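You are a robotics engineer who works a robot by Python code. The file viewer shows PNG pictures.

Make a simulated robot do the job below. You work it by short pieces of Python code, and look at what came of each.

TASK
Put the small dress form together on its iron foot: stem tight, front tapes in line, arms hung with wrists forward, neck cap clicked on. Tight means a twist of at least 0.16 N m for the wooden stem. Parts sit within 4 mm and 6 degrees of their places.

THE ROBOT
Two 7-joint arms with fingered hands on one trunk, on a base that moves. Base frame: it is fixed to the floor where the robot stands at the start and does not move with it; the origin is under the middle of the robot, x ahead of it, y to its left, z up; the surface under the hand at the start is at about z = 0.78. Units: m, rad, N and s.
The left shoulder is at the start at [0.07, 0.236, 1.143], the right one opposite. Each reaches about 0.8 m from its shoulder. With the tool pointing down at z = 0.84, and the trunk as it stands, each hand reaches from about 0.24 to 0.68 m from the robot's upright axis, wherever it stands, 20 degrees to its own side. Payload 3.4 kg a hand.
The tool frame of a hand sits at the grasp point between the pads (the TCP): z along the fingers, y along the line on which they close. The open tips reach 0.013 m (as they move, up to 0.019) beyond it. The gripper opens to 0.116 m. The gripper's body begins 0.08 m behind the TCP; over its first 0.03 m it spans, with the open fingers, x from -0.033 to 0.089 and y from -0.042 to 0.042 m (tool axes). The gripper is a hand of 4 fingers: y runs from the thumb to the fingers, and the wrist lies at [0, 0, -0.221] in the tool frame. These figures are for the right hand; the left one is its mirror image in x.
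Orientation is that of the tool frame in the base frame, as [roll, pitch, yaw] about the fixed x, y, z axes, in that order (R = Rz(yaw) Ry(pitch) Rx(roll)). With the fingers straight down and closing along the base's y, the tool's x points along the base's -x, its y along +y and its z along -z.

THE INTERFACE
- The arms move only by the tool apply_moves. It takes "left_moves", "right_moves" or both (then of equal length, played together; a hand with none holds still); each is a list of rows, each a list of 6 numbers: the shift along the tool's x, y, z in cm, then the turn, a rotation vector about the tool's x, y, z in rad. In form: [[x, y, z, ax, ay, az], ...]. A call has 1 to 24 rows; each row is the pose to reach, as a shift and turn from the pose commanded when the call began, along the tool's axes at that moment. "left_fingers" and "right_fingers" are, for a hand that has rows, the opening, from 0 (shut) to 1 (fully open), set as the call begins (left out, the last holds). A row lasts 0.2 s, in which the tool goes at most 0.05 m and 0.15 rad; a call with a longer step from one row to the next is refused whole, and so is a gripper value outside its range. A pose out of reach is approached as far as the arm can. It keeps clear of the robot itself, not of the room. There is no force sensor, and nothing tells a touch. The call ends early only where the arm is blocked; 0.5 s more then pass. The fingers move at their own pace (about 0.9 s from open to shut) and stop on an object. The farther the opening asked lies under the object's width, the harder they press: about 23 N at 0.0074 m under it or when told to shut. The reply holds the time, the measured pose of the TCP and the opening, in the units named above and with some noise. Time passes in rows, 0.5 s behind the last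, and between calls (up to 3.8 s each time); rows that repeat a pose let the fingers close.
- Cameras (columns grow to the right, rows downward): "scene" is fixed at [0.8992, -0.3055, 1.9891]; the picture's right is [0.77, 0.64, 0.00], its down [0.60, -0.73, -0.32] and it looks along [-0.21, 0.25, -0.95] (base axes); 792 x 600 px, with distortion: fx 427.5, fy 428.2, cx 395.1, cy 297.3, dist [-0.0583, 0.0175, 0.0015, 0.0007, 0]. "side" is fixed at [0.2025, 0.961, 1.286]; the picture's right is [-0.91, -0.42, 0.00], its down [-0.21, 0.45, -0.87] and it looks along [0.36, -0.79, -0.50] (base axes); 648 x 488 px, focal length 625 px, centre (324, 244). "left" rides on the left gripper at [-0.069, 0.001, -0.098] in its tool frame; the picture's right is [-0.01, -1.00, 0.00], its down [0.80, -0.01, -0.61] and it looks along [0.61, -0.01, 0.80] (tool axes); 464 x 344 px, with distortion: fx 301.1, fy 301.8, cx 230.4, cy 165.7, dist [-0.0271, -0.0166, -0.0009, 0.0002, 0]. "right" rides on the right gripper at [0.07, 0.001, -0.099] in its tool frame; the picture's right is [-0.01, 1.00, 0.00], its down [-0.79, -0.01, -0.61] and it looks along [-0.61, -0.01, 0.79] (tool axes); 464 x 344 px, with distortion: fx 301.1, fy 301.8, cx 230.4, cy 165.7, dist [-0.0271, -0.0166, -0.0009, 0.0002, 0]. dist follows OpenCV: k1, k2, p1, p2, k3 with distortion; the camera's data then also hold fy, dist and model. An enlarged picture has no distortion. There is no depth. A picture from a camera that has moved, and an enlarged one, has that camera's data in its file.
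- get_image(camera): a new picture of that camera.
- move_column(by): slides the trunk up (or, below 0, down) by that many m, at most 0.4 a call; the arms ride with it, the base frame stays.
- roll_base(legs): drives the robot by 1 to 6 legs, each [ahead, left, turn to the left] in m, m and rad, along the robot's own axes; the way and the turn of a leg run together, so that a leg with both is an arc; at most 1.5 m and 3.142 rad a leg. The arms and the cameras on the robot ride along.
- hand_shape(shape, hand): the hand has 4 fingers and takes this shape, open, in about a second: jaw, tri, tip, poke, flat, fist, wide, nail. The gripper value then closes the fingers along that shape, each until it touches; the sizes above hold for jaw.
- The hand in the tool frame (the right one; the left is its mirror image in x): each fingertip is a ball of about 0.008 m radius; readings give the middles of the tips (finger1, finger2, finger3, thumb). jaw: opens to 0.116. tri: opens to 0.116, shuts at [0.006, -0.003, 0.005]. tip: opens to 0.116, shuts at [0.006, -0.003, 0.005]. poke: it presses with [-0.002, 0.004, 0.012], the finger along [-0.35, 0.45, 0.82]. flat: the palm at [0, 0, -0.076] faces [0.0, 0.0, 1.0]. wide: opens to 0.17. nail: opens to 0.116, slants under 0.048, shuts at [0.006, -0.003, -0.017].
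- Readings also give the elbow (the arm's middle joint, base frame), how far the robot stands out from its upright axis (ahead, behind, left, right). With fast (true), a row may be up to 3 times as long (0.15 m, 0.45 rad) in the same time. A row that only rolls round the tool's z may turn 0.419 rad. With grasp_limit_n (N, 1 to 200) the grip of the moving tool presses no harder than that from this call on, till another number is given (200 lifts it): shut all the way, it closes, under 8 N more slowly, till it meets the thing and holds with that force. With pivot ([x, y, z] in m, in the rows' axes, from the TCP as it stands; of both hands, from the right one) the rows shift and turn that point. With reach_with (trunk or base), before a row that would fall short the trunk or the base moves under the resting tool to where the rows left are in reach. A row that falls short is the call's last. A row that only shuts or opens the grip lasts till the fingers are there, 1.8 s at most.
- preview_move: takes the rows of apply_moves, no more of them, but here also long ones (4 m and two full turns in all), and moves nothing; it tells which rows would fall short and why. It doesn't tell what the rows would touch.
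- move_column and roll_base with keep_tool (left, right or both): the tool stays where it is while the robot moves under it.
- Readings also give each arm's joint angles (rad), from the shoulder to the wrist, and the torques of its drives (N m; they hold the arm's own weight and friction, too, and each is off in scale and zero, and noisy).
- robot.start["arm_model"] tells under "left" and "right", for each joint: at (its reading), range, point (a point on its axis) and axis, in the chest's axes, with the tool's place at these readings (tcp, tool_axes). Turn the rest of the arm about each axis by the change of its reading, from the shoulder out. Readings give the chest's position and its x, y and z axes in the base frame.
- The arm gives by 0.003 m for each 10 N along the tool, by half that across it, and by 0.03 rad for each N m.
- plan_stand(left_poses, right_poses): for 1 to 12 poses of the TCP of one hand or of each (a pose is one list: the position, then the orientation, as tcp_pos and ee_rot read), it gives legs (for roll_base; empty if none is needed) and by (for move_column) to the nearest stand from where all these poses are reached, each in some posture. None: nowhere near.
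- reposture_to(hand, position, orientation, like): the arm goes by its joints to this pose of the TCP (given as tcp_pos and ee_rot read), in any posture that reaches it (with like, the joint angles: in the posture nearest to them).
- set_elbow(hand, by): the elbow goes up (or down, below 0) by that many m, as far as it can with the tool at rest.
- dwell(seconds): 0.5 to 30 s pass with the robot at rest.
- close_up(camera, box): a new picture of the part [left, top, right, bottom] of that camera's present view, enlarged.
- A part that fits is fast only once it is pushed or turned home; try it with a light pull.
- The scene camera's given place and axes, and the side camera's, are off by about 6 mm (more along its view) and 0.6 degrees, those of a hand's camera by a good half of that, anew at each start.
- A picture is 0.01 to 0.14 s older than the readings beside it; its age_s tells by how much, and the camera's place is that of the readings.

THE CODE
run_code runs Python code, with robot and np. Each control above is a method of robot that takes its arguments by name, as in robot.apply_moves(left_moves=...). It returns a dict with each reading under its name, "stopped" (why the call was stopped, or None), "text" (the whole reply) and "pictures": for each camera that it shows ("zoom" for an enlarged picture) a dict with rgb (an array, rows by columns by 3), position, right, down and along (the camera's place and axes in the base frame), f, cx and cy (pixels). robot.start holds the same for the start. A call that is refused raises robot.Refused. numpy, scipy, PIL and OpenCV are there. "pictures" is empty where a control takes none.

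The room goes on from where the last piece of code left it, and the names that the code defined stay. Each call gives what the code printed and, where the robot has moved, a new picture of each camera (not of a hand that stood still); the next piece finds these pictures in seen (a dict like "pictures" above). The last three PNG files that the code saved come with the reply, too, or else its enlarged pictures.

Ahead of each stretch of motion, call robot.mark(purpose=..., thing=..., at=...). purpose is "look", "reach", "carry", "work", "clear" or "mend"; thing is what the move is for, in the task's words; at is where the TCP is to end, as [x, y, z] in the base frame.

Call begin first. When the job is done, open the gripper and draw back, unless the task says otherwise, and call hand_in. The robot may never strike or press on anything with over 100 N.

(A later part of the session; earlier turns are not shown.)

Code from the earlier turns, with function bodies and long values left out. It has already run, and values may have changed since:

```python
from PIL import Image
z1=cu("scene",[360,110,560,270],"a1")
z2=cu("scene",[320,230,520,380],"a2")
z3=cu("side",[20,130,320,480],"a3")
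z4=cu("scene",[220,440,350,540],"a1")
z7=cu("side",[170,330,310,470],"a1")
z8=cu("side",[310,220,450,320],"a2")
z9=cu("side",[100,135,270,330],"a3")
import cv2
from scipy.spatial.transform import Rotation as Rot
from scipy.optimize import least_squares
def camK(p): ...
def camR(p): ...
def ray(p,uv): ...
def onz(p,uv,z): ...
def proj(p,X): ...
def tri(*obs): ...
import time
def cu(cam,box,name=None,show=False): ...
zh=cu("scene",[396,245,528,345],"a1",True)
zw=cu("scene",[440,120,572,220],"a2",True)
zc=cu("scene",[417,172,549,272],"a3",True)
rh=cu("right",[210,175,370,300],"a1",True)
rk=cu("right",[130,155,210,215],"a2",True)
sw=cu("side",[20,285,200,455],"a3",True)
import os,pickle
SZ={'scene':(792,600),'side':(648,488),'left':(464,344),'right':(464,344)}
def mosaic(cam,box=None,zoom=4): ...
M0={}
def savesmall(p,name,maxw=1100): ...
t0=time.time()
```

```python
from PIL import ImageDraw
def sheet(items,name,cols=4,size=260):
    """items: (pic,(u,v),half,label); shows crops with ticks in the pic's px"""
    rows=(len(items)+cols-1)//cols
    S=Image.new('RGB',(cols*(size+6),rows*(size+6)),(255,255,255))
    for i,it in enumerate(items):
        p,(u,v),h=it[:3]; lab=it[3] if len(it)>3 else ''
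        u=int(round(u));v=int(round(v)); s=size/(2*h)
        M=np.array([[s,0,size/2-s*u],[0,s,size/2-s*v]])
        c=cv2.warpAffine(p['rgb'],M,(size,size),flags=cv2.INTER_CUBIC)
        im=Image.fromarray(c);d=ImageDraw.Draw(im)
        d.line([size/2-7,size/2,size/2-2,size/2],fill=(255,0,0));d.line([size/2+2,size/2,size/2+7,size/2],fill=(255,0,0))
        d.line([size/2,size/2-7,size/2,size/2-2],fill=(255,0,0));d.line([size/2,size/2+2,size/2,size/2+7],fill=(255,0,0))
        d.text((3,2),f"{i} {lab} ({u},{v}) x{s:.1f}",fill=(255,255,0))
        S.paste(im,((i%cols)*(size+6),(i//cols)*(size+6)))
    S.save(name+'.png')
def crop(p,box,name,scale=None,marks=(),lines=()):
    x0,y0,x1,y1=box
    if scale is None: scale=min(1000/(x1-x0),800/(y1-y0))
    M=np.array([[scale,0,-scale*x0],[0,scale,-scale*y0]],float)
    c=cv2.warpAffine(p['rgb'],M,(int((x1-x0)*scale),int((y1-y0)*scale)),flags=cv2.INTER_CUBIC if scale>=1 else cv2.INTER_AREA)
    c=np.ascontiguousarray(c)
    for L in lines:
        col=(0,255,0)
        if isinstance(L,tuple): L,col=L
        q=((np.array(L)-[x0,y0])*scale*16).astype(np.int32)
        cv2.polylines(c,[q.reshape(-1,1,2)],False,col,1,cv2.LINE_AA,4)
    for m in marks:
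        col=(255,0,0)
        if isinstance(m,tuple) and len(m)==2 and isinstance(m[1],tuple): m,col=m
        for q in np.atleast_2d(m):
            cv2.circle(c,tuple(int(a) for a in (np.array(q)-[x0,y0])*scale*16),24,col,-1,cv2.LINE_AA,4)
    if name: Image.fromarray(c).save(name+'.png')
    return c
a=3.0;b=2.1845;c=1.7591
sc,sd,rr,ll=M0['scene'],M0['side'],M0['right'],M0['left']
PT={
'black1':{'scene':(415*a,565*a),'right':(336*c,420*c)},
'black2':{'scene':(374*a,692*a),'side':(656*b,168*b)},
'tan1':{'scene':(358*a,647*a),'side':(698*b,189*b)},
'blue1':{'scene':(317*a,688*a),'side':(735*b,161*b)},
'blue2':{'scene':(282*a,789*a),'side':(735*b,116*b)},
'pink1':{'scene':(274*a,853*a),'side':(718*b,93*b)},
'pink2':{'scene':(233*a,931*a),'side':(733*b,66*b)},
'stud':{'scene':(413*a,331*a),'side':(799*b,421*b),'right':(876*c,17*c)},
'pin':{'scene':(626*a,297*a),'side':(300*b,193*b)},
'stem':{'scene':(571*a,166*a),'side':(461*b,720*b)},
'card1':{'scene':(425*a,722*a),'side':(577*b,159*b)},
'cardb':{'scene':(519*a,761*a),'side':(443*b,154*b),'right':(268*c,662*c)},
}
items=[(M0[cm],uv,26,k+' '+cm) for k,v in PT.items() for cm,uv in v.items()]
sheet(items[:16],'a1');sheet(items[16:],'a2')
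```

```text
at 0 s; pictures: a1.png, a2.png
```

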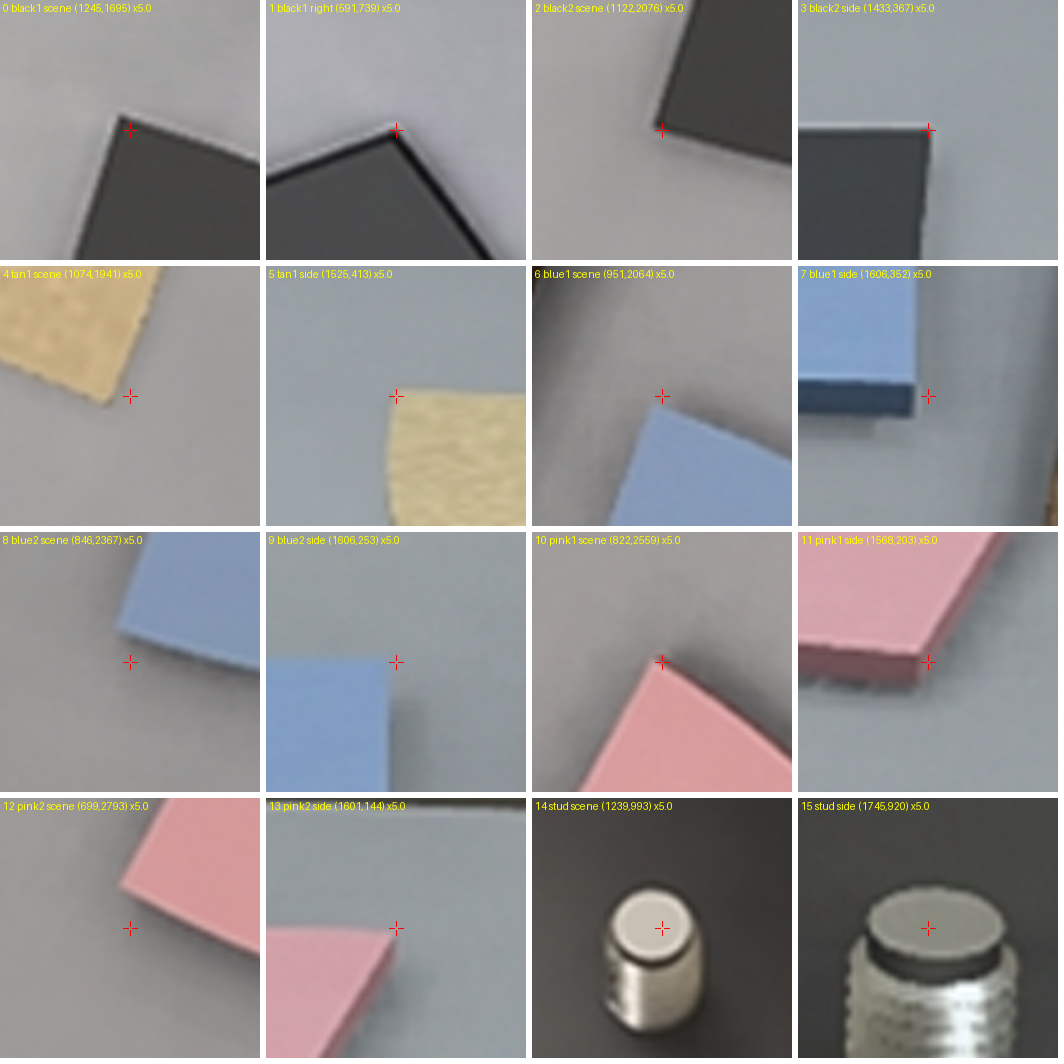

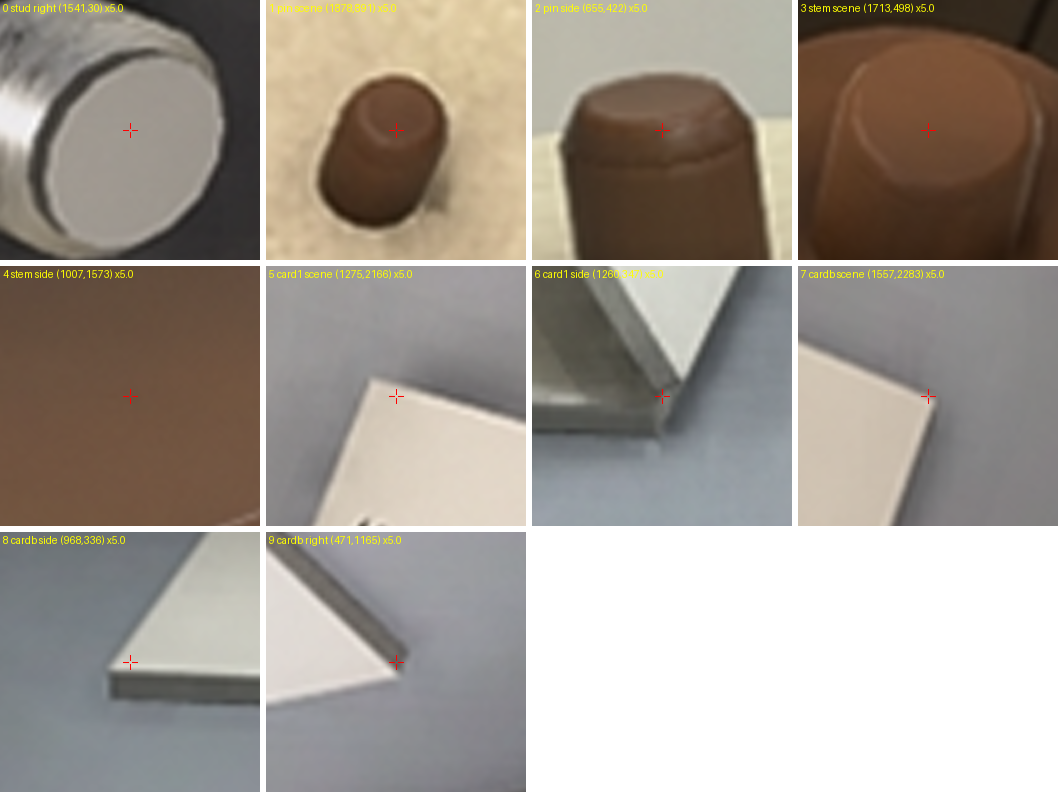

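```python
def pick(items,X,Y,cols=4,size=260):
    i=int(Y//(size+6))*cols+int(X//(size+6)); p,(u,v),h=items[i][:3]
    u=int(round(u));v=int(round(v)); s=size/(2*h)
    return p,(u+(X%(size+6)-size/2)/s, v+(Y%(size+6)-size/2)/s)
OBS={}
def addobs(name,items,*XYs,**k):
    for X,Y in XYs: OBS.setdefault(name,[]).append(pick(items,X,Y,**k))
A=items[:16];B=items[16:]
addobs('black1',A,(119,115),(395,139))
addobs('black2',A,(653,127),(932,128))
addobs('tan1',A,(110,406),(394,388))
addobs('blue1',A,(653,402),(914,383))
addobs('blue2',A,(118,630),(391,660))
addobs('pink1',A,(656,657),(920,655))
addobs('pink2',A,(120,885),(396,932))
addobs('stud',A,(651,924),(936,923));addobs('stud',B,(133,152))
addobs('pin',B,(398,111),(655,97))
addobs('card1',B,(371,378),(682,381))
addobs('cardb',B,(936,403),(108,671),(400,677))
# fingertips
def tcpT(r,h):
    T=np.eye(4);T[:3,:3]=Rot.from_euler('xyz',r[h+'_ee_rot']).as_matrix();T[:3,3]=r[h+'_tcp_pos'];return T
def tips(r,h):
    T=tcpT(r,h);return np.array(r[h+'_fingertips'])@T[:3,:3].T+T[:3,3]
R0=robot.start
it2=[]
for h in('left','right'):
    for i,X in enumerate(tips(R0,h)):
        for cm in('scene','side'):
            it2.append((M0[cm],proj(M0[cm],X)[0],65 if cm=='scene' else 100,f'{h}{i} {cm}'))
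sheet(it2,'a1')
crop(sc,[1640,1300,1820,1500],'a2',4);crop(rr,[1080,1040,1340,1240],'a3',4)
```

```text
at 0 s; pictures: a1.png, a2.png, a3.png
```

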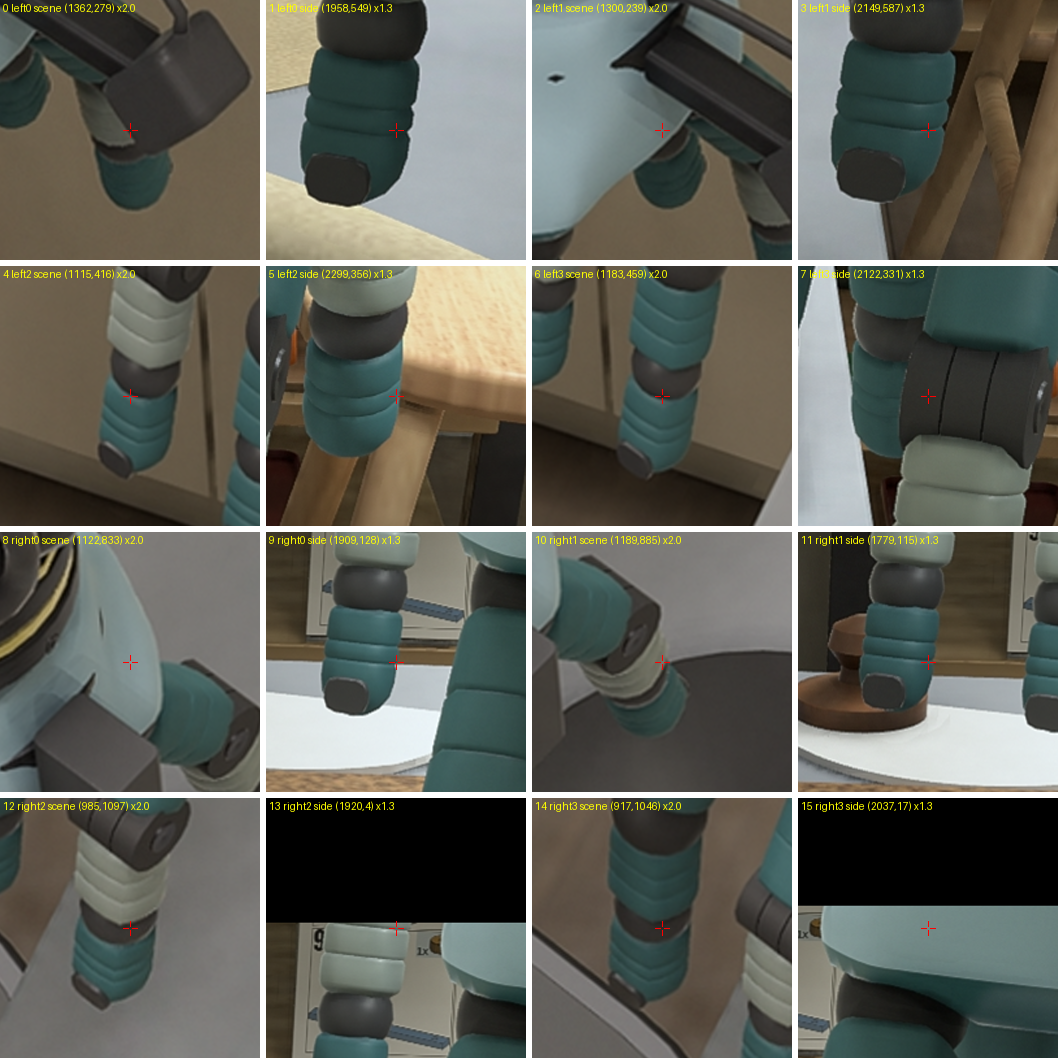

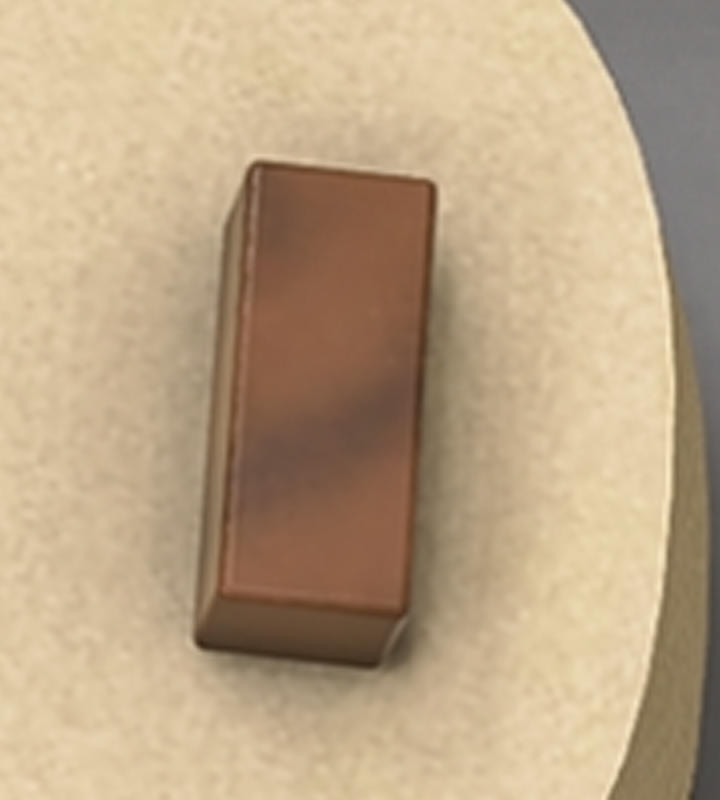

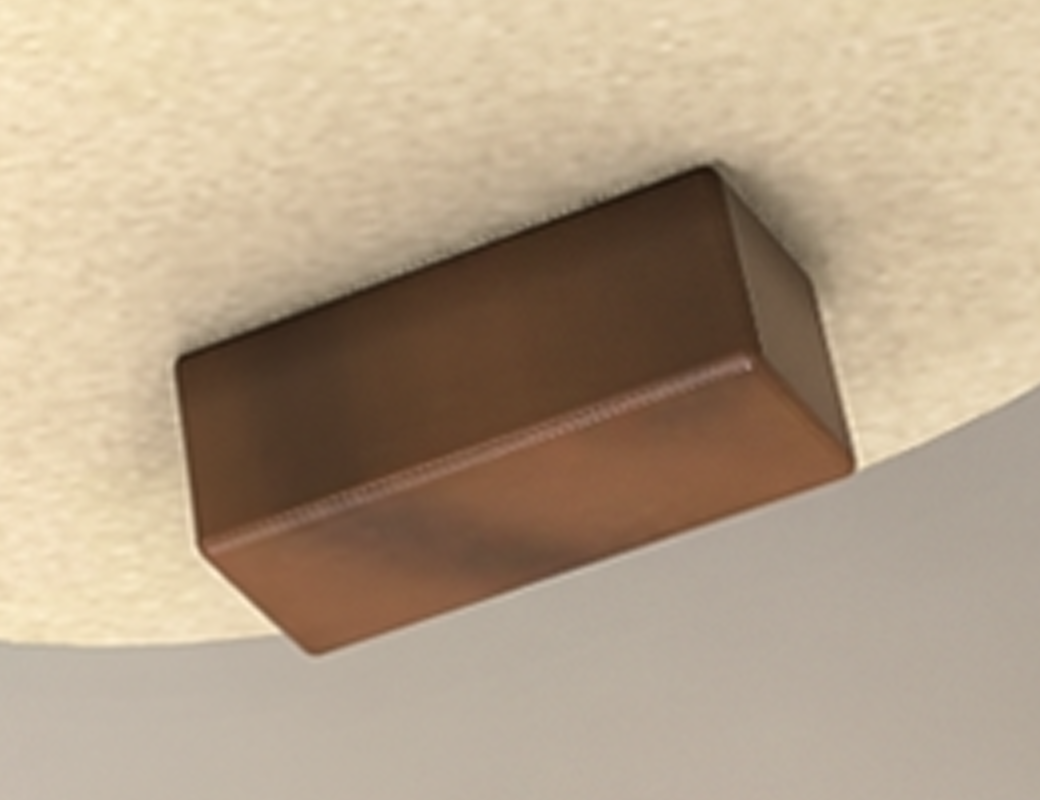

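```python
from scipy.ndimage import map_coordinates, gaussian_filter1d
P={}   # all parameters
for cm in SZ: P['cam_'+cm]=np.zeros(6)
SIG={'cam_scene':[.006,.006,.009,.01,.01,.01],'cam_side':[.006,.006,.009,.01,.01,.01],'cam_left':[.0035]*3+[.006]*3,'cam_right':[.0035]*3+[.006]*3}
def cpose(p,Q=None):
    Q=Q or P
    if '_R' not in p: p['_R']=camR(p)
    c=Q['cam_'+p['cam']]
    if p.get('key') in Q: c=c+Q[p['key']]
    R=cv2.Rodrigues(np.array(c[3:],float))[0]@p['_R']; o=np.array(p['position'])+p['_R'].T@c[:3]
    return R,o
def pj(p,X,Q=None):
    R,o=cpose(p,Q); Xc=(np.atleast_2d(X)-o)@R.T
    if 'dist' in p:
        return cv2.projectPoints(Xc,np.zeros(3),np.zeros(3),camK(p),np.array(p['dist'],float))[0][:,0,:]
    return Xc[:,:2]/Xc[:,2:]*p['f']+[p['cx'],p['cy']]
def ry(p,uv,Q=None):
    R,o=cpose(p,Q)
    x=cv2.undistortPoints(np.array([[uv]],float),camK(p),np.array(p.get('dist',np.zeros(5)),float))[0,0]
    v=R.T@[x[0],x[1],1.]; return o,v/np.linalg.norm(v)
def oz(p,uv,z):
    o,v=ry(p,uv); return o+v*(z-o[2])/v[2]
def tr(obs,Q=None):
    A=np.zeros((3,3));b=np.zeros(3);L=[]
    for p,uv in obs:
        o,v=ry(p,uv,Q);M=np.eye(3)-np.outer(v,v);A+=M;b+=M@o;L.append((o,M))
    X=np.linalg.solve(A,b)
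    return X,[round(float(np.linalg.norm(M@(X-o))),4) for o,M in L]
def solve(keys,fun,loss='soft_l1',verbose=True,**kw):
    sizes=[len(P[k]) for k in keys]; x0=np.concatenate([P[k] for k in keys])
    def unp(x):
        Q=dict(P);i=0
        for k,s in zip(keys,sizes): Q[k]=x[i:i+s];i+=s
        return Q
    def f(dx):
        Q=unp(x0+dx); r=list(fun(Q))
        for k in keys:
            if k in SIG: r.append((Q[k]-MU.get(k,0))/np.array(SIG[k]))
        return np.concatenate([np.ravel(a) for a in r])
    def jac(dx):
        f0=f(dx);J=np.zeros((len(f0),len(dx)))
        for i in range(len(dx)):
            d=dx.copy();d[i]+=1e-6;J[:,i]=(f(d)-f0)/1e-6
        return J
    s=least_squares(f,np.zeros_like(x0),jac=jac,loss=loss,f_scale=1.5,x_scale='jac',max_nfev=kw.get('n',25))
    Q=unp(x0+s.x)
    for k in keys: P[k]=np.array(Q[k])
    try: sd_=np.sqrt(np.diag(np.linalg.inv(s.jac.T@s.jac)))
    except Exception: sd_=np.full(len(x0),np.nan)
    i=0;SD={}
    for k,z in zip(keys,sizes): SD[k]=sd_[i:i+z];i+=z
    if verbose: print('rms',np.sqrt(np.mean(s.fun**2)).round(2),'n',len(s.fun))
    return SD
MU={}
def findedge(p,uv,nrm,R,sg=1.0,minc=2.0,w=2,pol=None):
    """strongest colour edge along the normals; returns offsets and strength"""
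    if '_f' not in p: p['_f']=[p['rgb'][...,c].astype(np.float32) for c in range(3)]
    s=np.arange(-R-3,R+3.01,0.5); tg=np.stack([-nrm[:,1],nrm[:,0]],1)
    prof=0
    for t in np.arange(-w,w+.1,1):
        q=uv[:,None,:]+s[None,:,None]*nrm[:,None,:]+t*tg[:,None,:]
        prof=prof+np.stack([map_coordinates(p['_f'][c],[q[...,1],q[...,0]],order=1,mode='nearest') for c in range(3)],-1)/(2*w+1)
    g=gaussian_filter1d(prof,sg*2,axis=1,order=1)*2
    G=np.linalg.norm(g,axis=2) if pol is None else np.maximum(0,pol*g.sum(2)/np.sqrt(3))
    G[:,:6]=0;G[:,-6:]=0
    i=np.argmax(G*(1-0.35*(s/(R+1))**2),1);k=np.arange(len(uv));i=np.clip(i,1,len(s)-2)
    y0,y1,y2=G[k,i-1],G[k,i],G[k,i+1]
    off=s[i]+0.5*np.clip(0.5*(y0-y2)/np.minimum(y0-2*y1+y2,-1e-6),-1,1)
    H,W=p['rgb'].shape[:2]
    ok=(y1>minc)&(y0>0)&(y2>0)&(uv[:,0]>R+4)&(uv[:,0]<W-R-4)&(uv[:,1]>R+4)&(uv[:,1]<H-R-4)
    return off,ok
class Edge:
    """fn(Q,p)-> (N,3) points of one smooth curve"""
    def __init__(s,p,fn,mask=None,sig=1.5,**k): s.p=p;s.fn=fn;s.mask=mask;s.sig=sig;s.k=k
    def meas(s,R):
        uv=pj(s.p,s.fn(P,s.p)); t=np.gradient(uv,axis=0); t/=np.linalg.norm(t,axis=1,keepdims=True)+1e-12
        s.n=np.stack([t[:,1],-t[:,0]],1)
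        off,ok=findedge(s.p,uv,s.n,R,**s.k)
        if s.mask is not None: ok&=s.mask(uv)
        s.m=uv+off[:,None]*s.n;s.ok=ok
    def res(s,Q): return (((pj(s.p,s.fn(Q,s.p),Q)-s.m)*s.n).sum(1)/s.sig)[s.ok]
def showE(E,p,name,box=None,scale=None,pad=30):
    Es=[e for e in E if e.p is p]; L=[pj(p,e.fn(P,p)) for e in Es]
    if box is None:
        U=np.concatenate(L);H,W=p['rgb'].shape[:2];box=[max(0,U[:,0].min()-pad),max(0,U[:,1].min()-pad),min(W,U[:,0].max()+pad),min(H,U[:,1].max()+pad)]
    return crop(p,box,name,scale,marks=[e.m[e.ok] for e in Es if hasattr(e,'m') and e.ok.any()],lines=L)
# points
for i,(X,Y) in enumerate([(249,158),(439,179),(408,614),(220,597)]): OBS[f'ht{i}']=[(sc,(1640+X/4,1300+Y/4))]
for i,(X,Y) in enumerate([(757,353),(860,470),(312,661),(199,553)]): OBS[f'ht{i}'].append((rr,(1080+X/4,1040+Y/4)))
NAIL=[('left',0,(337,180)),('left',1,(871,175)),('left',2,(116,460)),('left',3,(636,460)),('right',0,(346,696)),('right',1,(883,692)),('right',2,(91,992)),('right',3,(628,992))]
NOM={'right':np.array([[.019,.066,.005],[-.019,.066,.005],[-.019,-.066,.005],[.019,-.066,.005]])};NOM['left']=NOM['right']*[-1,1,1]
NOBS=[(tcpT(R0,h),NOM[h][i],)+pick(it2,*xy) for h,i,xy in NAIL]
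BOBS=[(tcpT(R0,h),NOM[h][i],)+pick(it2,*xy) for h,i,xy in [('left',0,(135,178)),('left',1,(670,177)),('left',2,(350,412)),('right',1,(645,705))]]
P['nail']=np.array([0.007,0.004]);MU['nail']=np.array([.007,.004]);SIG['nail']=[.002,.002]
def res_pts(Q):
    r=[]
    for k,ob in OBS.items():
        X,_=tr(ob,Q)
        for p,uv in ob: r.append((pj(p,X,Q)[0]-uv)/(0.8 if p['cam'] in('scene','side') else 1.0))
    for T,t,p,uv in NOBS:
        X=T[:3,:3]@(t+[0,np.sign(t[1])*Q['nail'][0],Q['nail'][1]])+T[:3,3]; r.append((pj(p,X,Q)[0]-uv)/2.5)
    for T,t,p,uv in BOBS:
        X=T[:3,:3]@t+T[:3,3]; r.append((pj(p,X,Q)[0]-uv)/5)
    return r
SD=solve(['cam_scene','cam_side','cam_right','nail'],res_pts)
for k in SD: print(k,P[k],SD[k])
for k,ob in OBS.items(): print(k,*tr(ob))
```

```text
rms 0.37 n 108
cam_scene [ 0.0054 -0.0077 -0.0034 -0.001   0.      0.0111] [0.0049 0.0035 0.0037 0.0029 0.0045 0.0021]
cam_side [ 0.0029 -0.0004  0.0001 -0.0026 -0.0055 -0.0005] [0.0016 0.0018 0.0029 0.0022 0.0025 0.0046]
cam_right [ 0.003   0.0017  0.0025  0.0015 -0.0085 -0.0006] [0.0024 0.0022 0.0014 0.0044 0.005  0.0034]
nail [0.0064 0.0027] [0.0011 0.001 ]
black1 [ 0.6932 -0.0766  0.7815] [0.0001, 0.0001]
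black2 [ 0.7678 -0.2517  0.782 ] [0.0, 0.0]
tan1 [ 0.7096 -0.2211  0.7811] [0.0001, 0.0001]
blue1 [ 0.7047 -0.2992  0.784 ] [0.0001, 0.0001]
blue2 [ 0.7555 -0.4246  0.7841] [0.0002, 0.0002]
pink1 [ 0.8038 -0.4901  0.7844] [0.0001, 0.0001]
pink2 [ 0.8247 -0.5881  0.7848] [0.0, 0.0]
stud [0.4544 0.2003 0.8136] [0.0001, 0.0, 0.0]
pin [0.706  0.3551 0.9862] [0.0, 0.0]
card1 [ 0.8462 -0.237   0.7856] [0.0001, 0.0001]
cardb [ 0.9798 -0.1938  0.7824] [0.0, 0.0, 0.0]
ht0 [0.7671 0.165  0.8992] [0.0, 0.0]
ht1 [0.7853 0.1768 0.899 ] [0.0002, 0.0002]
ht2 [0.8144 0.132  0.8995] [0.0, 0.0]
ht3 [0.7968 0.1203 0.8992] [0.0002, 0.0002]
at 0 s; pictures: none, as the robot has not moved
```

```python
def Rz(a): return np.array([[np.cos(a),-np.sin(a),0],[np.sin(a),np.cos(a),0],[0,0,1.]])
def sell(a,b,n,th):  # a: front-back half depth (x), b: half width (y)
    r=(np.abs(np.cos(th)/a)**n+np.abs(np.sin(th)/b)**n)**(-1/n); return np.stack([r*np.cos(th),r*np.sin(th),0*th],1)
def oval(key,th):
    return lambda Q,p: sell(*Q[key][4:7],th)@Rz(Q[key][3]).T+Q[key][:3]
def circ(key,th):
    return lambda Q,p: np.stack([np.cos(th),np.sin(th),0*th],1)*Q[key][3]+Q[key][:3]
TH=np.linspace(0,2*np.pi,90)
# first guesses
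def init_oval(p,pts,z,yaw):
    X=np.array([oz(p,uv,z) for uv in pts]); 
    def f(x):
        q=(X-[x[0],x[1],z])@Rz(x[2]); return (np.abs(q[:,0]/x[3])**2.3+np.abs(q[:,1]/x[4])**2.3)**(1/2.3)-1
    s=least_squares(f,[*X.mean(0)[:2],yaw,.05,.07]); return np.array([s.x[0],s.x[1],z,s.x[2],s.x[3],s.x[4],2.3])
for z in (zh,zw,zc,z1,z2,z4): z['cam']='scene'
for z in (sw,z7,z8,z9,z3): z['cam']='side'
for z in (rh,rk): z['cam']='right'
P['hipT']=init_oval(zh,[(395,104),(516,240),(400,414),(284,270),(310,152),(490,152),(480,372),(310,368)],0.880,-2.57)
P['waiT']=init_oval(zw,[(390,154),(507,290),(415,401),(294,250),(320,178),(478,195),(485,370),(325,360)],0.865,0.5)
P['neck']=init_oval(zc,[(445,140),(511,190),(458,245),(392,192),(408,154),(495,155),(496,228),(410,228)],0.975,-2.8)
P['foot']=np.array([0.4544,0.2003,0.786,0.08])
c0=oz(sc,(435*3,125*3),.78);c1=oz(sc,(728*3,220*3),.78);c2=oz(sc,(48*3,901*3),.78);print(c0,c1,c2)
yaw=np.arctan2(*(c0-c2)[[1,0]])-np.pi/2;print(yaw)
P['tab']=np.array([yaw,(c0@Rz(yaw))[0],(c1@Rz(yaw))[0],(c2@Rz(yaw))[1],(c0@Rz(yaw))[1],0.78])
def tedge(kind,lo,hi,n=25):
    s=np.linspace(lo,hi,n)
    def f(Q,p):
        y,u0,u1,w0,w1,z=Q['tab']
        X={'f':[u0+0*s,s],'b':[u1+0*s,s],'r':[s,w0+0*s],'l':[s,w1+0*s]}[kind]
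        return np.stack(X+[z+0*s],1)@Rz(y).T
    return f
E=[Edge(sc,oval('hipT',TH)),Edge(rr,oval('hipT',TH)),Edge(sd,oval('hipT',TH)),
   Edge(sc,oval('waiT',TH)),Edge(sd,oval('waiT',TH)),Edge(sc,oval('neck',TH)),Edge(sd,oval('neck',TH))]
for e in E: e.meas(14)
i1=showE(E[:1],sc,None,scale=1.2);
showE(E,sd,'a1');showE(E,sc,'a2');showE(E,rr,'a3')
print(P['hipT'],P['waiT'],P['neck'],P['tab'])
```

```text
[0.2073 0.5516 0.78  ] [0.712  0.7187 0.78  ] [ 0.6209 -0.7192  0.78  ]
0.31462273621015635
[ 0.7813  0.1427  0.88   -2.5724  0.0534  0.0767  2.3   ] [0.6397 0.57   0.865  0.6862 0.0569 0.0787 2.3   ] [ 0.7064  0.3551  0.975  -2.8363  0.0265  0.0276  2.3   ] [ 0.3146  0.3678  0.8994 -0.8761  0.4604  0.78  ]
at 0 s; pictures: a1.png, a2.png, a3.png
```

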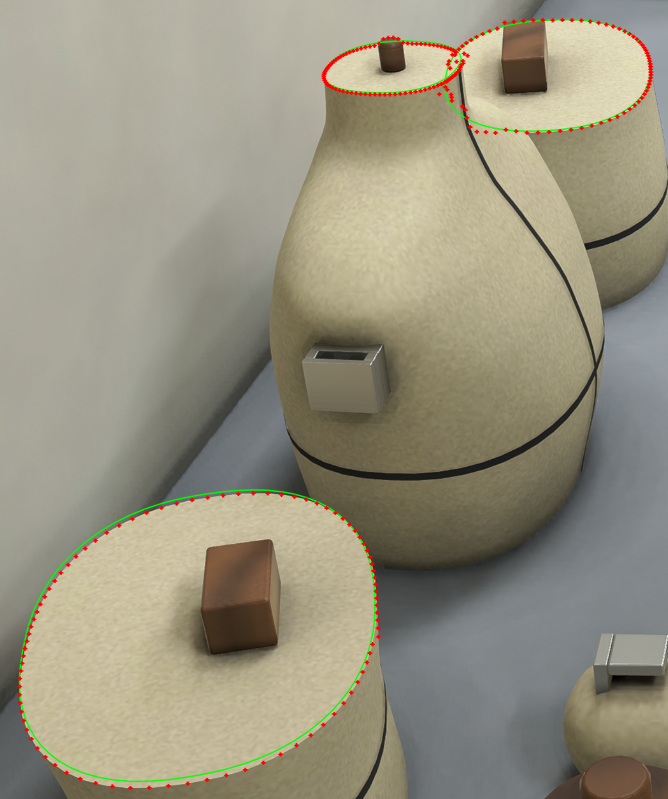

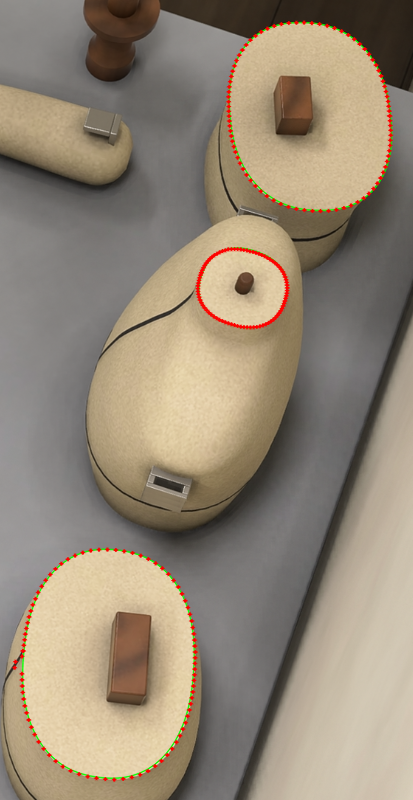

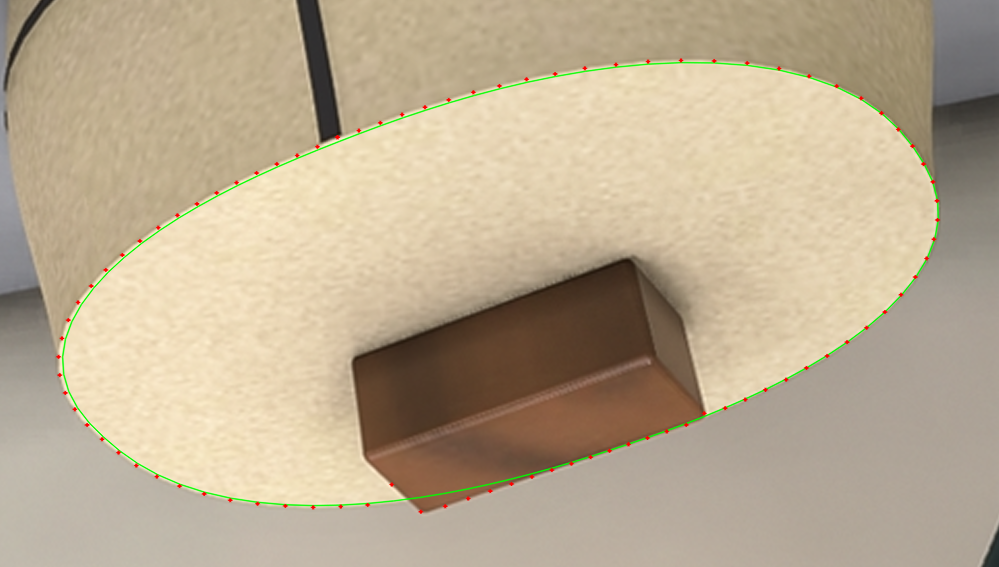

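```python
def notbox(*bs):
    def m(uv):
        ok=np.ones(len(uv),bool)
        for x0,y0,x1,y1 in bs: ok&=~((uv[:,0]>x0)&(uv[:,0]<x1)&(uv[:,1]>y0)&(uv[:,1]<y1))
        return ok
    return m
def B_(s,*b): return tuple(s*x for x in b)
E=[Edge(sc,oval('hipT',TH),notbox(B_(3,520,460,540,485))),Edge(rr,oval('hipT',TH),notbox(B_(c,640,640,745,700),B_(c,620,570,645,590))),
   Edge(sd,oval('hipT',TH),notbox(B_(b,330,170,420,270))),
   Edge(sc,oval('waiT',TH)),Edge(sd,oval('waiT',TH)),Edge(sc,oval('neck',TH),notbox(B_(3,595,295,612,310))),Edge(sd,oval('neck',TH),notbox(B_(b,285,180,315,200),B_(b,340,180,365,230)))]
ET=[Edge(sc,tedge('f',-0.85,-0.05)),Edge(sc,tedge('f',0.22,0.44)),Edge(sc,tedge('r',0.38,0.88)),Edge(sc,tedge('l',0.38,0.6)),
    Edge(sd,tedge('f',-0.25,0.36)),Edge(sd,tedge('r',0.6,0.73)),Edge(ll,tedge('f',-0.2,0.4)),Edge(ll,tedge('l',0.4,0.5))]
EF=[Edge(sc,circ('foot',TH)),Edge(sd,circ('foot',TH)),Edge(rr,circ('foot',TH))]
for e in ET+EF: e.meas(20)
showE(ET+EF,sd,'a1');showE(ET+EF,sc,'a2');showE(ET,ll,'a3')
```

```text
at 0 s; pictures: a1.png, a2.png, a3.png
```

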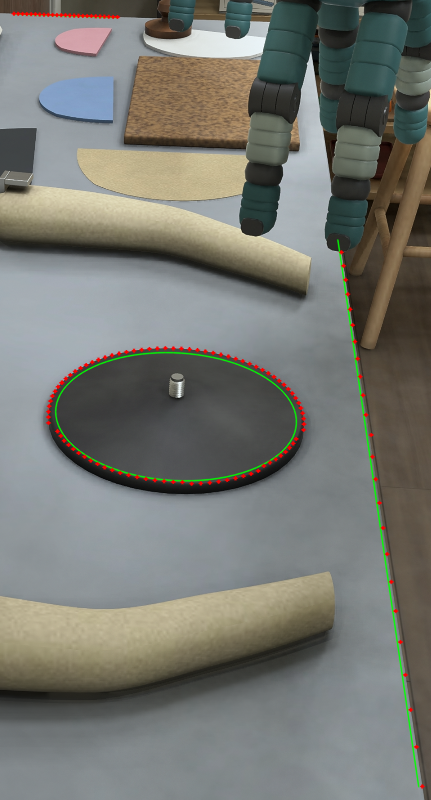

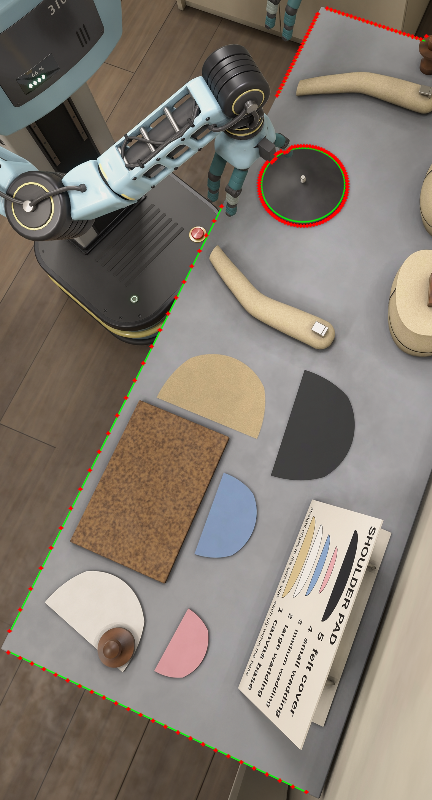

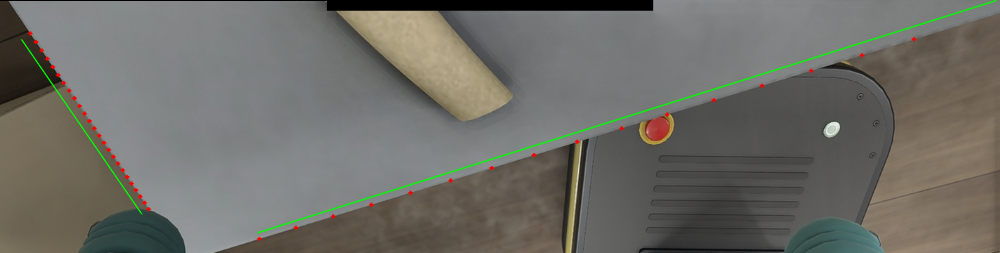

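```python
def arc(cfun,r_fun,a0,a1,n=30):
    """arc of a level circle; angles counted from the direction toward the camera"""
    th=np.linspace(np.radians(a0),np.radians(a1),n)
    def f(Q,p):
        C=np.array(cfun(Q)); o=np.array(p['position']); a=np.arctan2(o[1]-C[1],o[0]-C[0])+th
        return C+r_fun(Q)*np.stack([np.cos(a),np.sin(a),0*a],1)
    return f
P['foot']=np.array([0.4544,0.2003,0.786,0.085])
EF=[Edge(sc,arc(lambda Q:Q['foot'][:3],lambda Q:Q['foot'][3],100,260),notbox(B_(3,355,280,402,330))),
    Edge(sd,arc(lambda Q:Q['foot'][:3],lambda Q:Q['foot'][3],95,265)),Edge(rr,arc(lambda Q:Q['foot'][:3],lambda Q:Q['foot'][3],95,265))]
X,_=tr([(z1,(416,108)),(z7,(293,189))]);print(X)
P['stem']=np.array([X[0],X[1],X[2],0.0085,0.842,0.025,0.016,0.837,0.01]) # x,y,ztop,rtop,zflange,rflange,rbottom,z under flange,rpeg
sx=lambda Q,z:[Q['stem'][0],Q['stem'][1],z]
ES=[]
for p in(sc,sd):
    ES+=[Edge(p,arc(lambda Q:sx(Q,Q['stem'][4]),lambda Q:Q['stem'][5],-140,140,50)),
         Edge(p,arc(lambda Q:sx(Q,Q['tab'][5]),lambda Q:Q['stem'][6],-80,80))]
ES+=[Edge(sd,arc(lambda Q:sx(Q,Q['stem'][7]),lambda Q:Q['stem'][5],-80,80)),Edge(sd,arc(lambda Q:sx(Q,Q['stem'][2]),lambda Q:Q['stem'][3],120,240)),Edge(sd,arc(lambda Q:sx(Q,Q['stem'][4]),lambda Q:Q['stem'][8],-70,70))]
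for e in ES: e.meas(8)
showE(ES,sd,'a1',pad=60);showE(ES,sc,'a2',pad=40)
```

```text
[0.4742 0.5739 0.8609]
at 0 s; pictures: a1.png, a2.png
```

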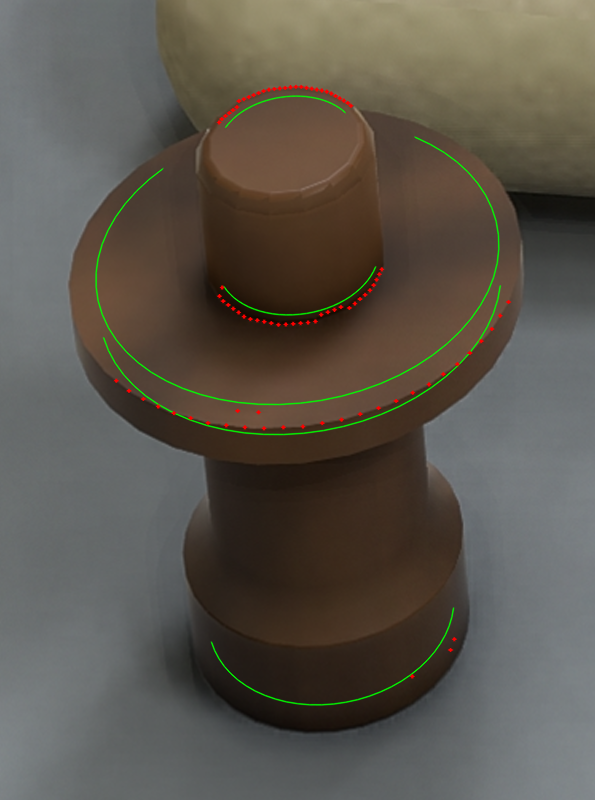

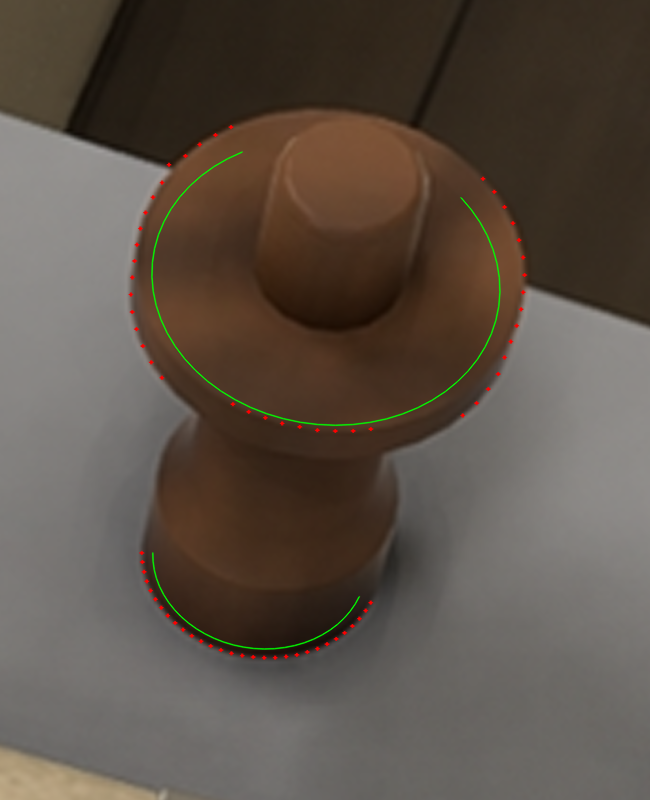

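```python
P['stem'][3:]=[0.010,0.8425,0.028,0.0187,0.836,0.0115]
ES[0]=Edge(sc,arc(lambda Q:sx(Q,Q['stem'][4]),lambda Q:Q['stem'][5],90,160));ES.append(Edge(sc,arc(lambda Q:sx(Q,Q['stem'][4]),lambda Q:Q['stem'][5],200,270)))
ES.append(Edge(sc,arc(lambda Q:sx(Q,Q['stem'][7]),lambda Q:Q['stem'][5],-70,70)))
EALL=E+ET+EF+ES
def res_all(Q): return res_pts(Q)+[e.res(Q) for e in EALL]
KEYS=['cam_scene','cam_side','cam_right','cam_left','nail','hipT','waiT','neck','foot','stem','tab']
for R in (14,6,4):
    for e in EALL: e.meas(R if e not in ET else max(R,20 if R==14 else R))
    SD=solve(KEYS,res_all)
for k in SD: print(k,P[k],SD[k])
for k,ob in OBS.items(): print(k,*tr(ob))
print([ (int(e.ok.sum()),round(float(np.sqrt(np.mean((e.res(P)*e.sig)**2))),2)) for e in EALL])
showE(ES,sd,'a1',pad=60);showE(E[3:5],sd,'a2',pad=40)
```

```text
rms 0.68 n 1169
rms 0.35 n 1166
rms 0.27 n 1168
cam_scene [ 0.0042 -0.0068 -0.0036 -0.0016 -0.0012  0.0116] [nan nan nan nan nan nan]
cam_side [ 0.0031 -0.0012  0.0001 -0.0017 -0.005  -0.0019] [nan nan nan nan nan nan]
cam_right [ 0.0036  0.0011  0.0029  0.0026 -0.008  -0.0012] [nan nan nan nan nan nan]
cam_left [-0.0044 -0.0014 -0.002   0.0004  0.0036  0.0077] [nan nan nan nan nan nan]
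nail [0.0065 0.0027] [nan nan]
hipT [ 0.7817  0.1427  0.8795 -2.5654  0.054   0.0771  2.3026] [nan nan nan nan nan nan nan]
waiT [0.6392 0.5707 0.8643 0.6654 0.0571 0.0791 2.2956] [nan nan nan nan nan nan nan]
neck [ 0.7061  0.3552  0.9746 -2.7832  0.027   0.027   2.2985] [nan nan nan nan nan nan nan]
foot [0.4545 0.2005 0.7868 0.0843] [nan nan nan nan]
stem [0.4737 0.5756 0.8639 0.009  0.8433 0.028  0.0179 0.8373 0.0107] [nan nan nan nan nan nan nan nan nan]
tab [  0.3149   0.3665 506.5727  -0.8774   0.4622   0.7793] [nan nan nan nan nan nan]
black1 [ 0.6934 -0.0763  0.781 ] [0.0, 0.0]
black2 [ 0.768  -0.2516  0.7815] [0.0, 0.0]
tan1 [ 0.7098 -0.2209  0.7805] [0.0001, 0.0001]
blue1 [ 0.7048 -0.2991  0.7834] [0.0001, 0.0001]
blue2 [ 0.7557 -0.4246  0.7833] [0.0002, 0.0002]
pink1 [ 0.804  -0.4901  0.7836] [0.0001, 0.0001]
pink2 [ 0.8249 -0.5881  0.7838] [0.0, 0.0]
stud [0.4545 0.2005 0.8136] [0.0001, 0.0001, 0.0]
pin [0.706  0.3551 0.9866] [0.0, 0.0]
card1 [ 0.8464 -0.2369  0.7852] [0.0001, 0.0001]
cardb [ 0.98   -0.1937  0.7822] [0.0, 0.0, 0.0]
ht0 [0.7671 0.1653 0.899 ] [0.0001, 0.0001]
ht1 [0.7854 0.1771 0.8988] [0.0002, 0.0002]
ht2 [0.8145 0.1323 0.8993] [0.0, 0.0]
ht3 [0.7969 0.1206 0.899 ] [0.0003, 0.0003]
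[(80, 0.1), (67, 0.11), (44, 0.09), (90, 0.13), (90, 0.49), (78, 0.1), (60, 0.12), (25, 0.6), (25, 0.14), (25, 0.37), (25, 0.21), (24, 0.15), (25, 0.11), (17, 0.11), (24, 0.22), (18, 0.29), (30, 0.28), (19, 0.22), (30, 0.18), (30, 0.1), (49, 0.61), (29, 0.8), (30, 0.38), (30, 0.76), (30, 0.89), (30, 0.45), (30, 0.74)]
at 0 s; pictures: a1.png, a2.png
```

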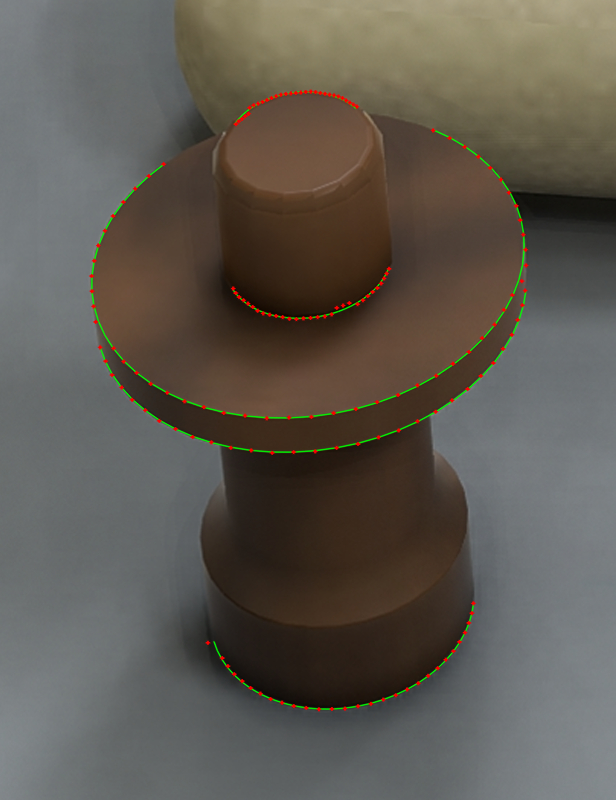

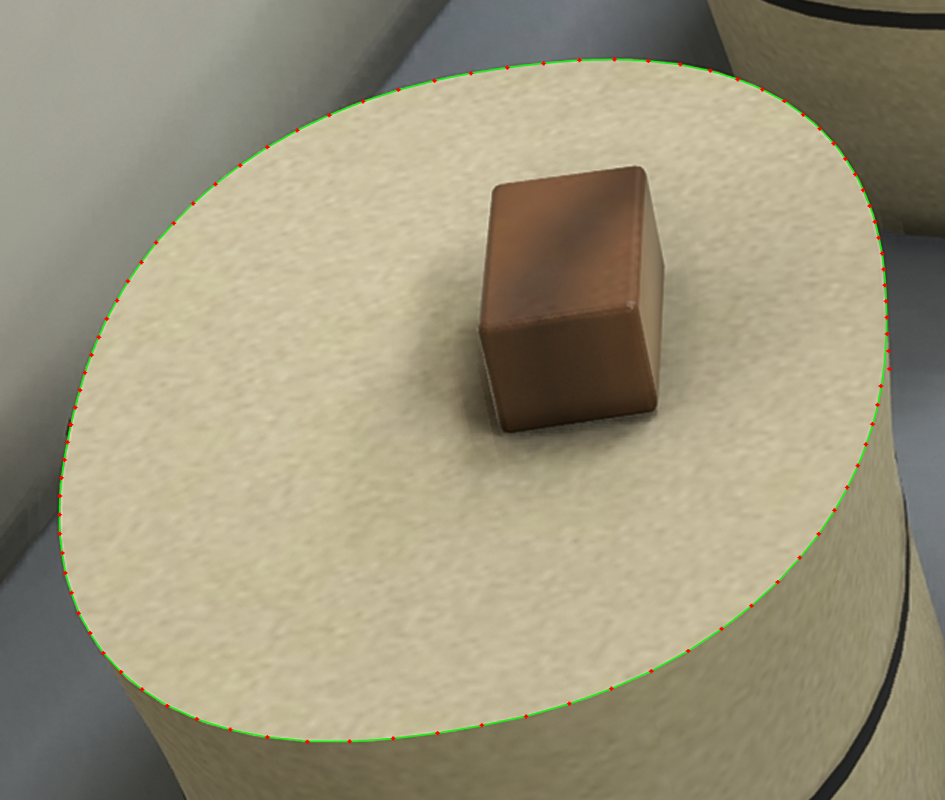

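```python
P['tab'][2]=0.8994
def loc(key,X): 
    return lambda Q,p: X(Q)@Rz(Q[key][3]).T+Q[key][:3]
def seg(a,b,n=12,m=0.15): 
    s=np.linspace(m,1-m,n)[:,None]; return np.array(a)*(1-s)+np.array(b)*s
# tenon: x offset, half x, half y, height  (part frame: x front, origin top-oval centre)
for k in('ht0','ht1','ht2','ht3'): print((tr(OBS[k])[0]-P['hipT'][:3])@Rz(P['hipT'][3]))
zt=0.8843
for uv in [(493,183),(645,163),(640,305),(481,331)]:
    pass
for uv in [(362,224),(403,225),(403,279),(361,278)]: print('w',(oz(zw,uv,0.8843)-P['waiT'][:3])@Rz(P['waiT'][3]))
for uv in [(295,76),(355,69),(352,124),(290,132)]: print('w side',(oz(sw,uv,0.8843)-P['waiT'][:3])@Rz(P['waiT'][3]))
print('pin',(tr(OBS['pin'])[0]-P['neck'][:3])@Rz(P['neck'][3]))
def ovarc(key,a0,a1,n=40):
    th=np.radians(np.linspace(a0,a1,n))
    def f(Q,p):
        q=Q[key];o=np.array(p['position']);a=np.arctan2(o[1]-q[1],o[0]-q[0])-q[3]
        return sell(q[4],q[5],2.3,a+th)@Rz(q[3]).T+q[:3]
    return f
P['hipB']=np.r_[P['hipT'][:2],.7793,P['hipT'][3],.056,.08]
P['waiB']=np.r_[P['waiT'][:2],.7793,P['waiT'][3],.054,.077]
P['cheB']=np.r_[P['neck'][:2],.7793,P['neck'][3],.057,.079]
EB=[Edge(sc,ovarc('hipB',-70,70)),Edge(rr,ovarc('hipB',-70,70)),Edge(sd,ovarc('waiB',-80,80)),Edge(sc,ovarc('waiB',-70,70)),Edge(sd,ovarc('cheB',-70,70)),Edge(sc,ovarc('cheB',-70,70))]
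showE(EB,sd,'a1',pad=80);showE(EB,sc,'a2',pad=80);showE(EB,rr,'a3',pad=120)
```

```text
[-0.0001 -0.0269  0.0194]
[-0.0219 -0.0269  0.0192]
[-0.0218  0.0265  0.0197]
[-0.0007  0.0268  0.0194]
w [-0.0241  0.0166  0.02  ]
w [-0.0022  0.0168  0.02  ]
w [-0.004  -0.0175  0.02  ]
w [-0.0263 -0.0177  0.02  ]
w side [-0.0036 -0.0175  0.02  ]
w side [-0.0255 -0.0168  0.02  ]
w side [-0.0255  0.0183  0.02  ]
w side [-0.0039  0.0179  0.02  ]
pin [0.0002 0.     0.012 ]
at 0 s; pictures: a1.png, a2.png, a3.png
```

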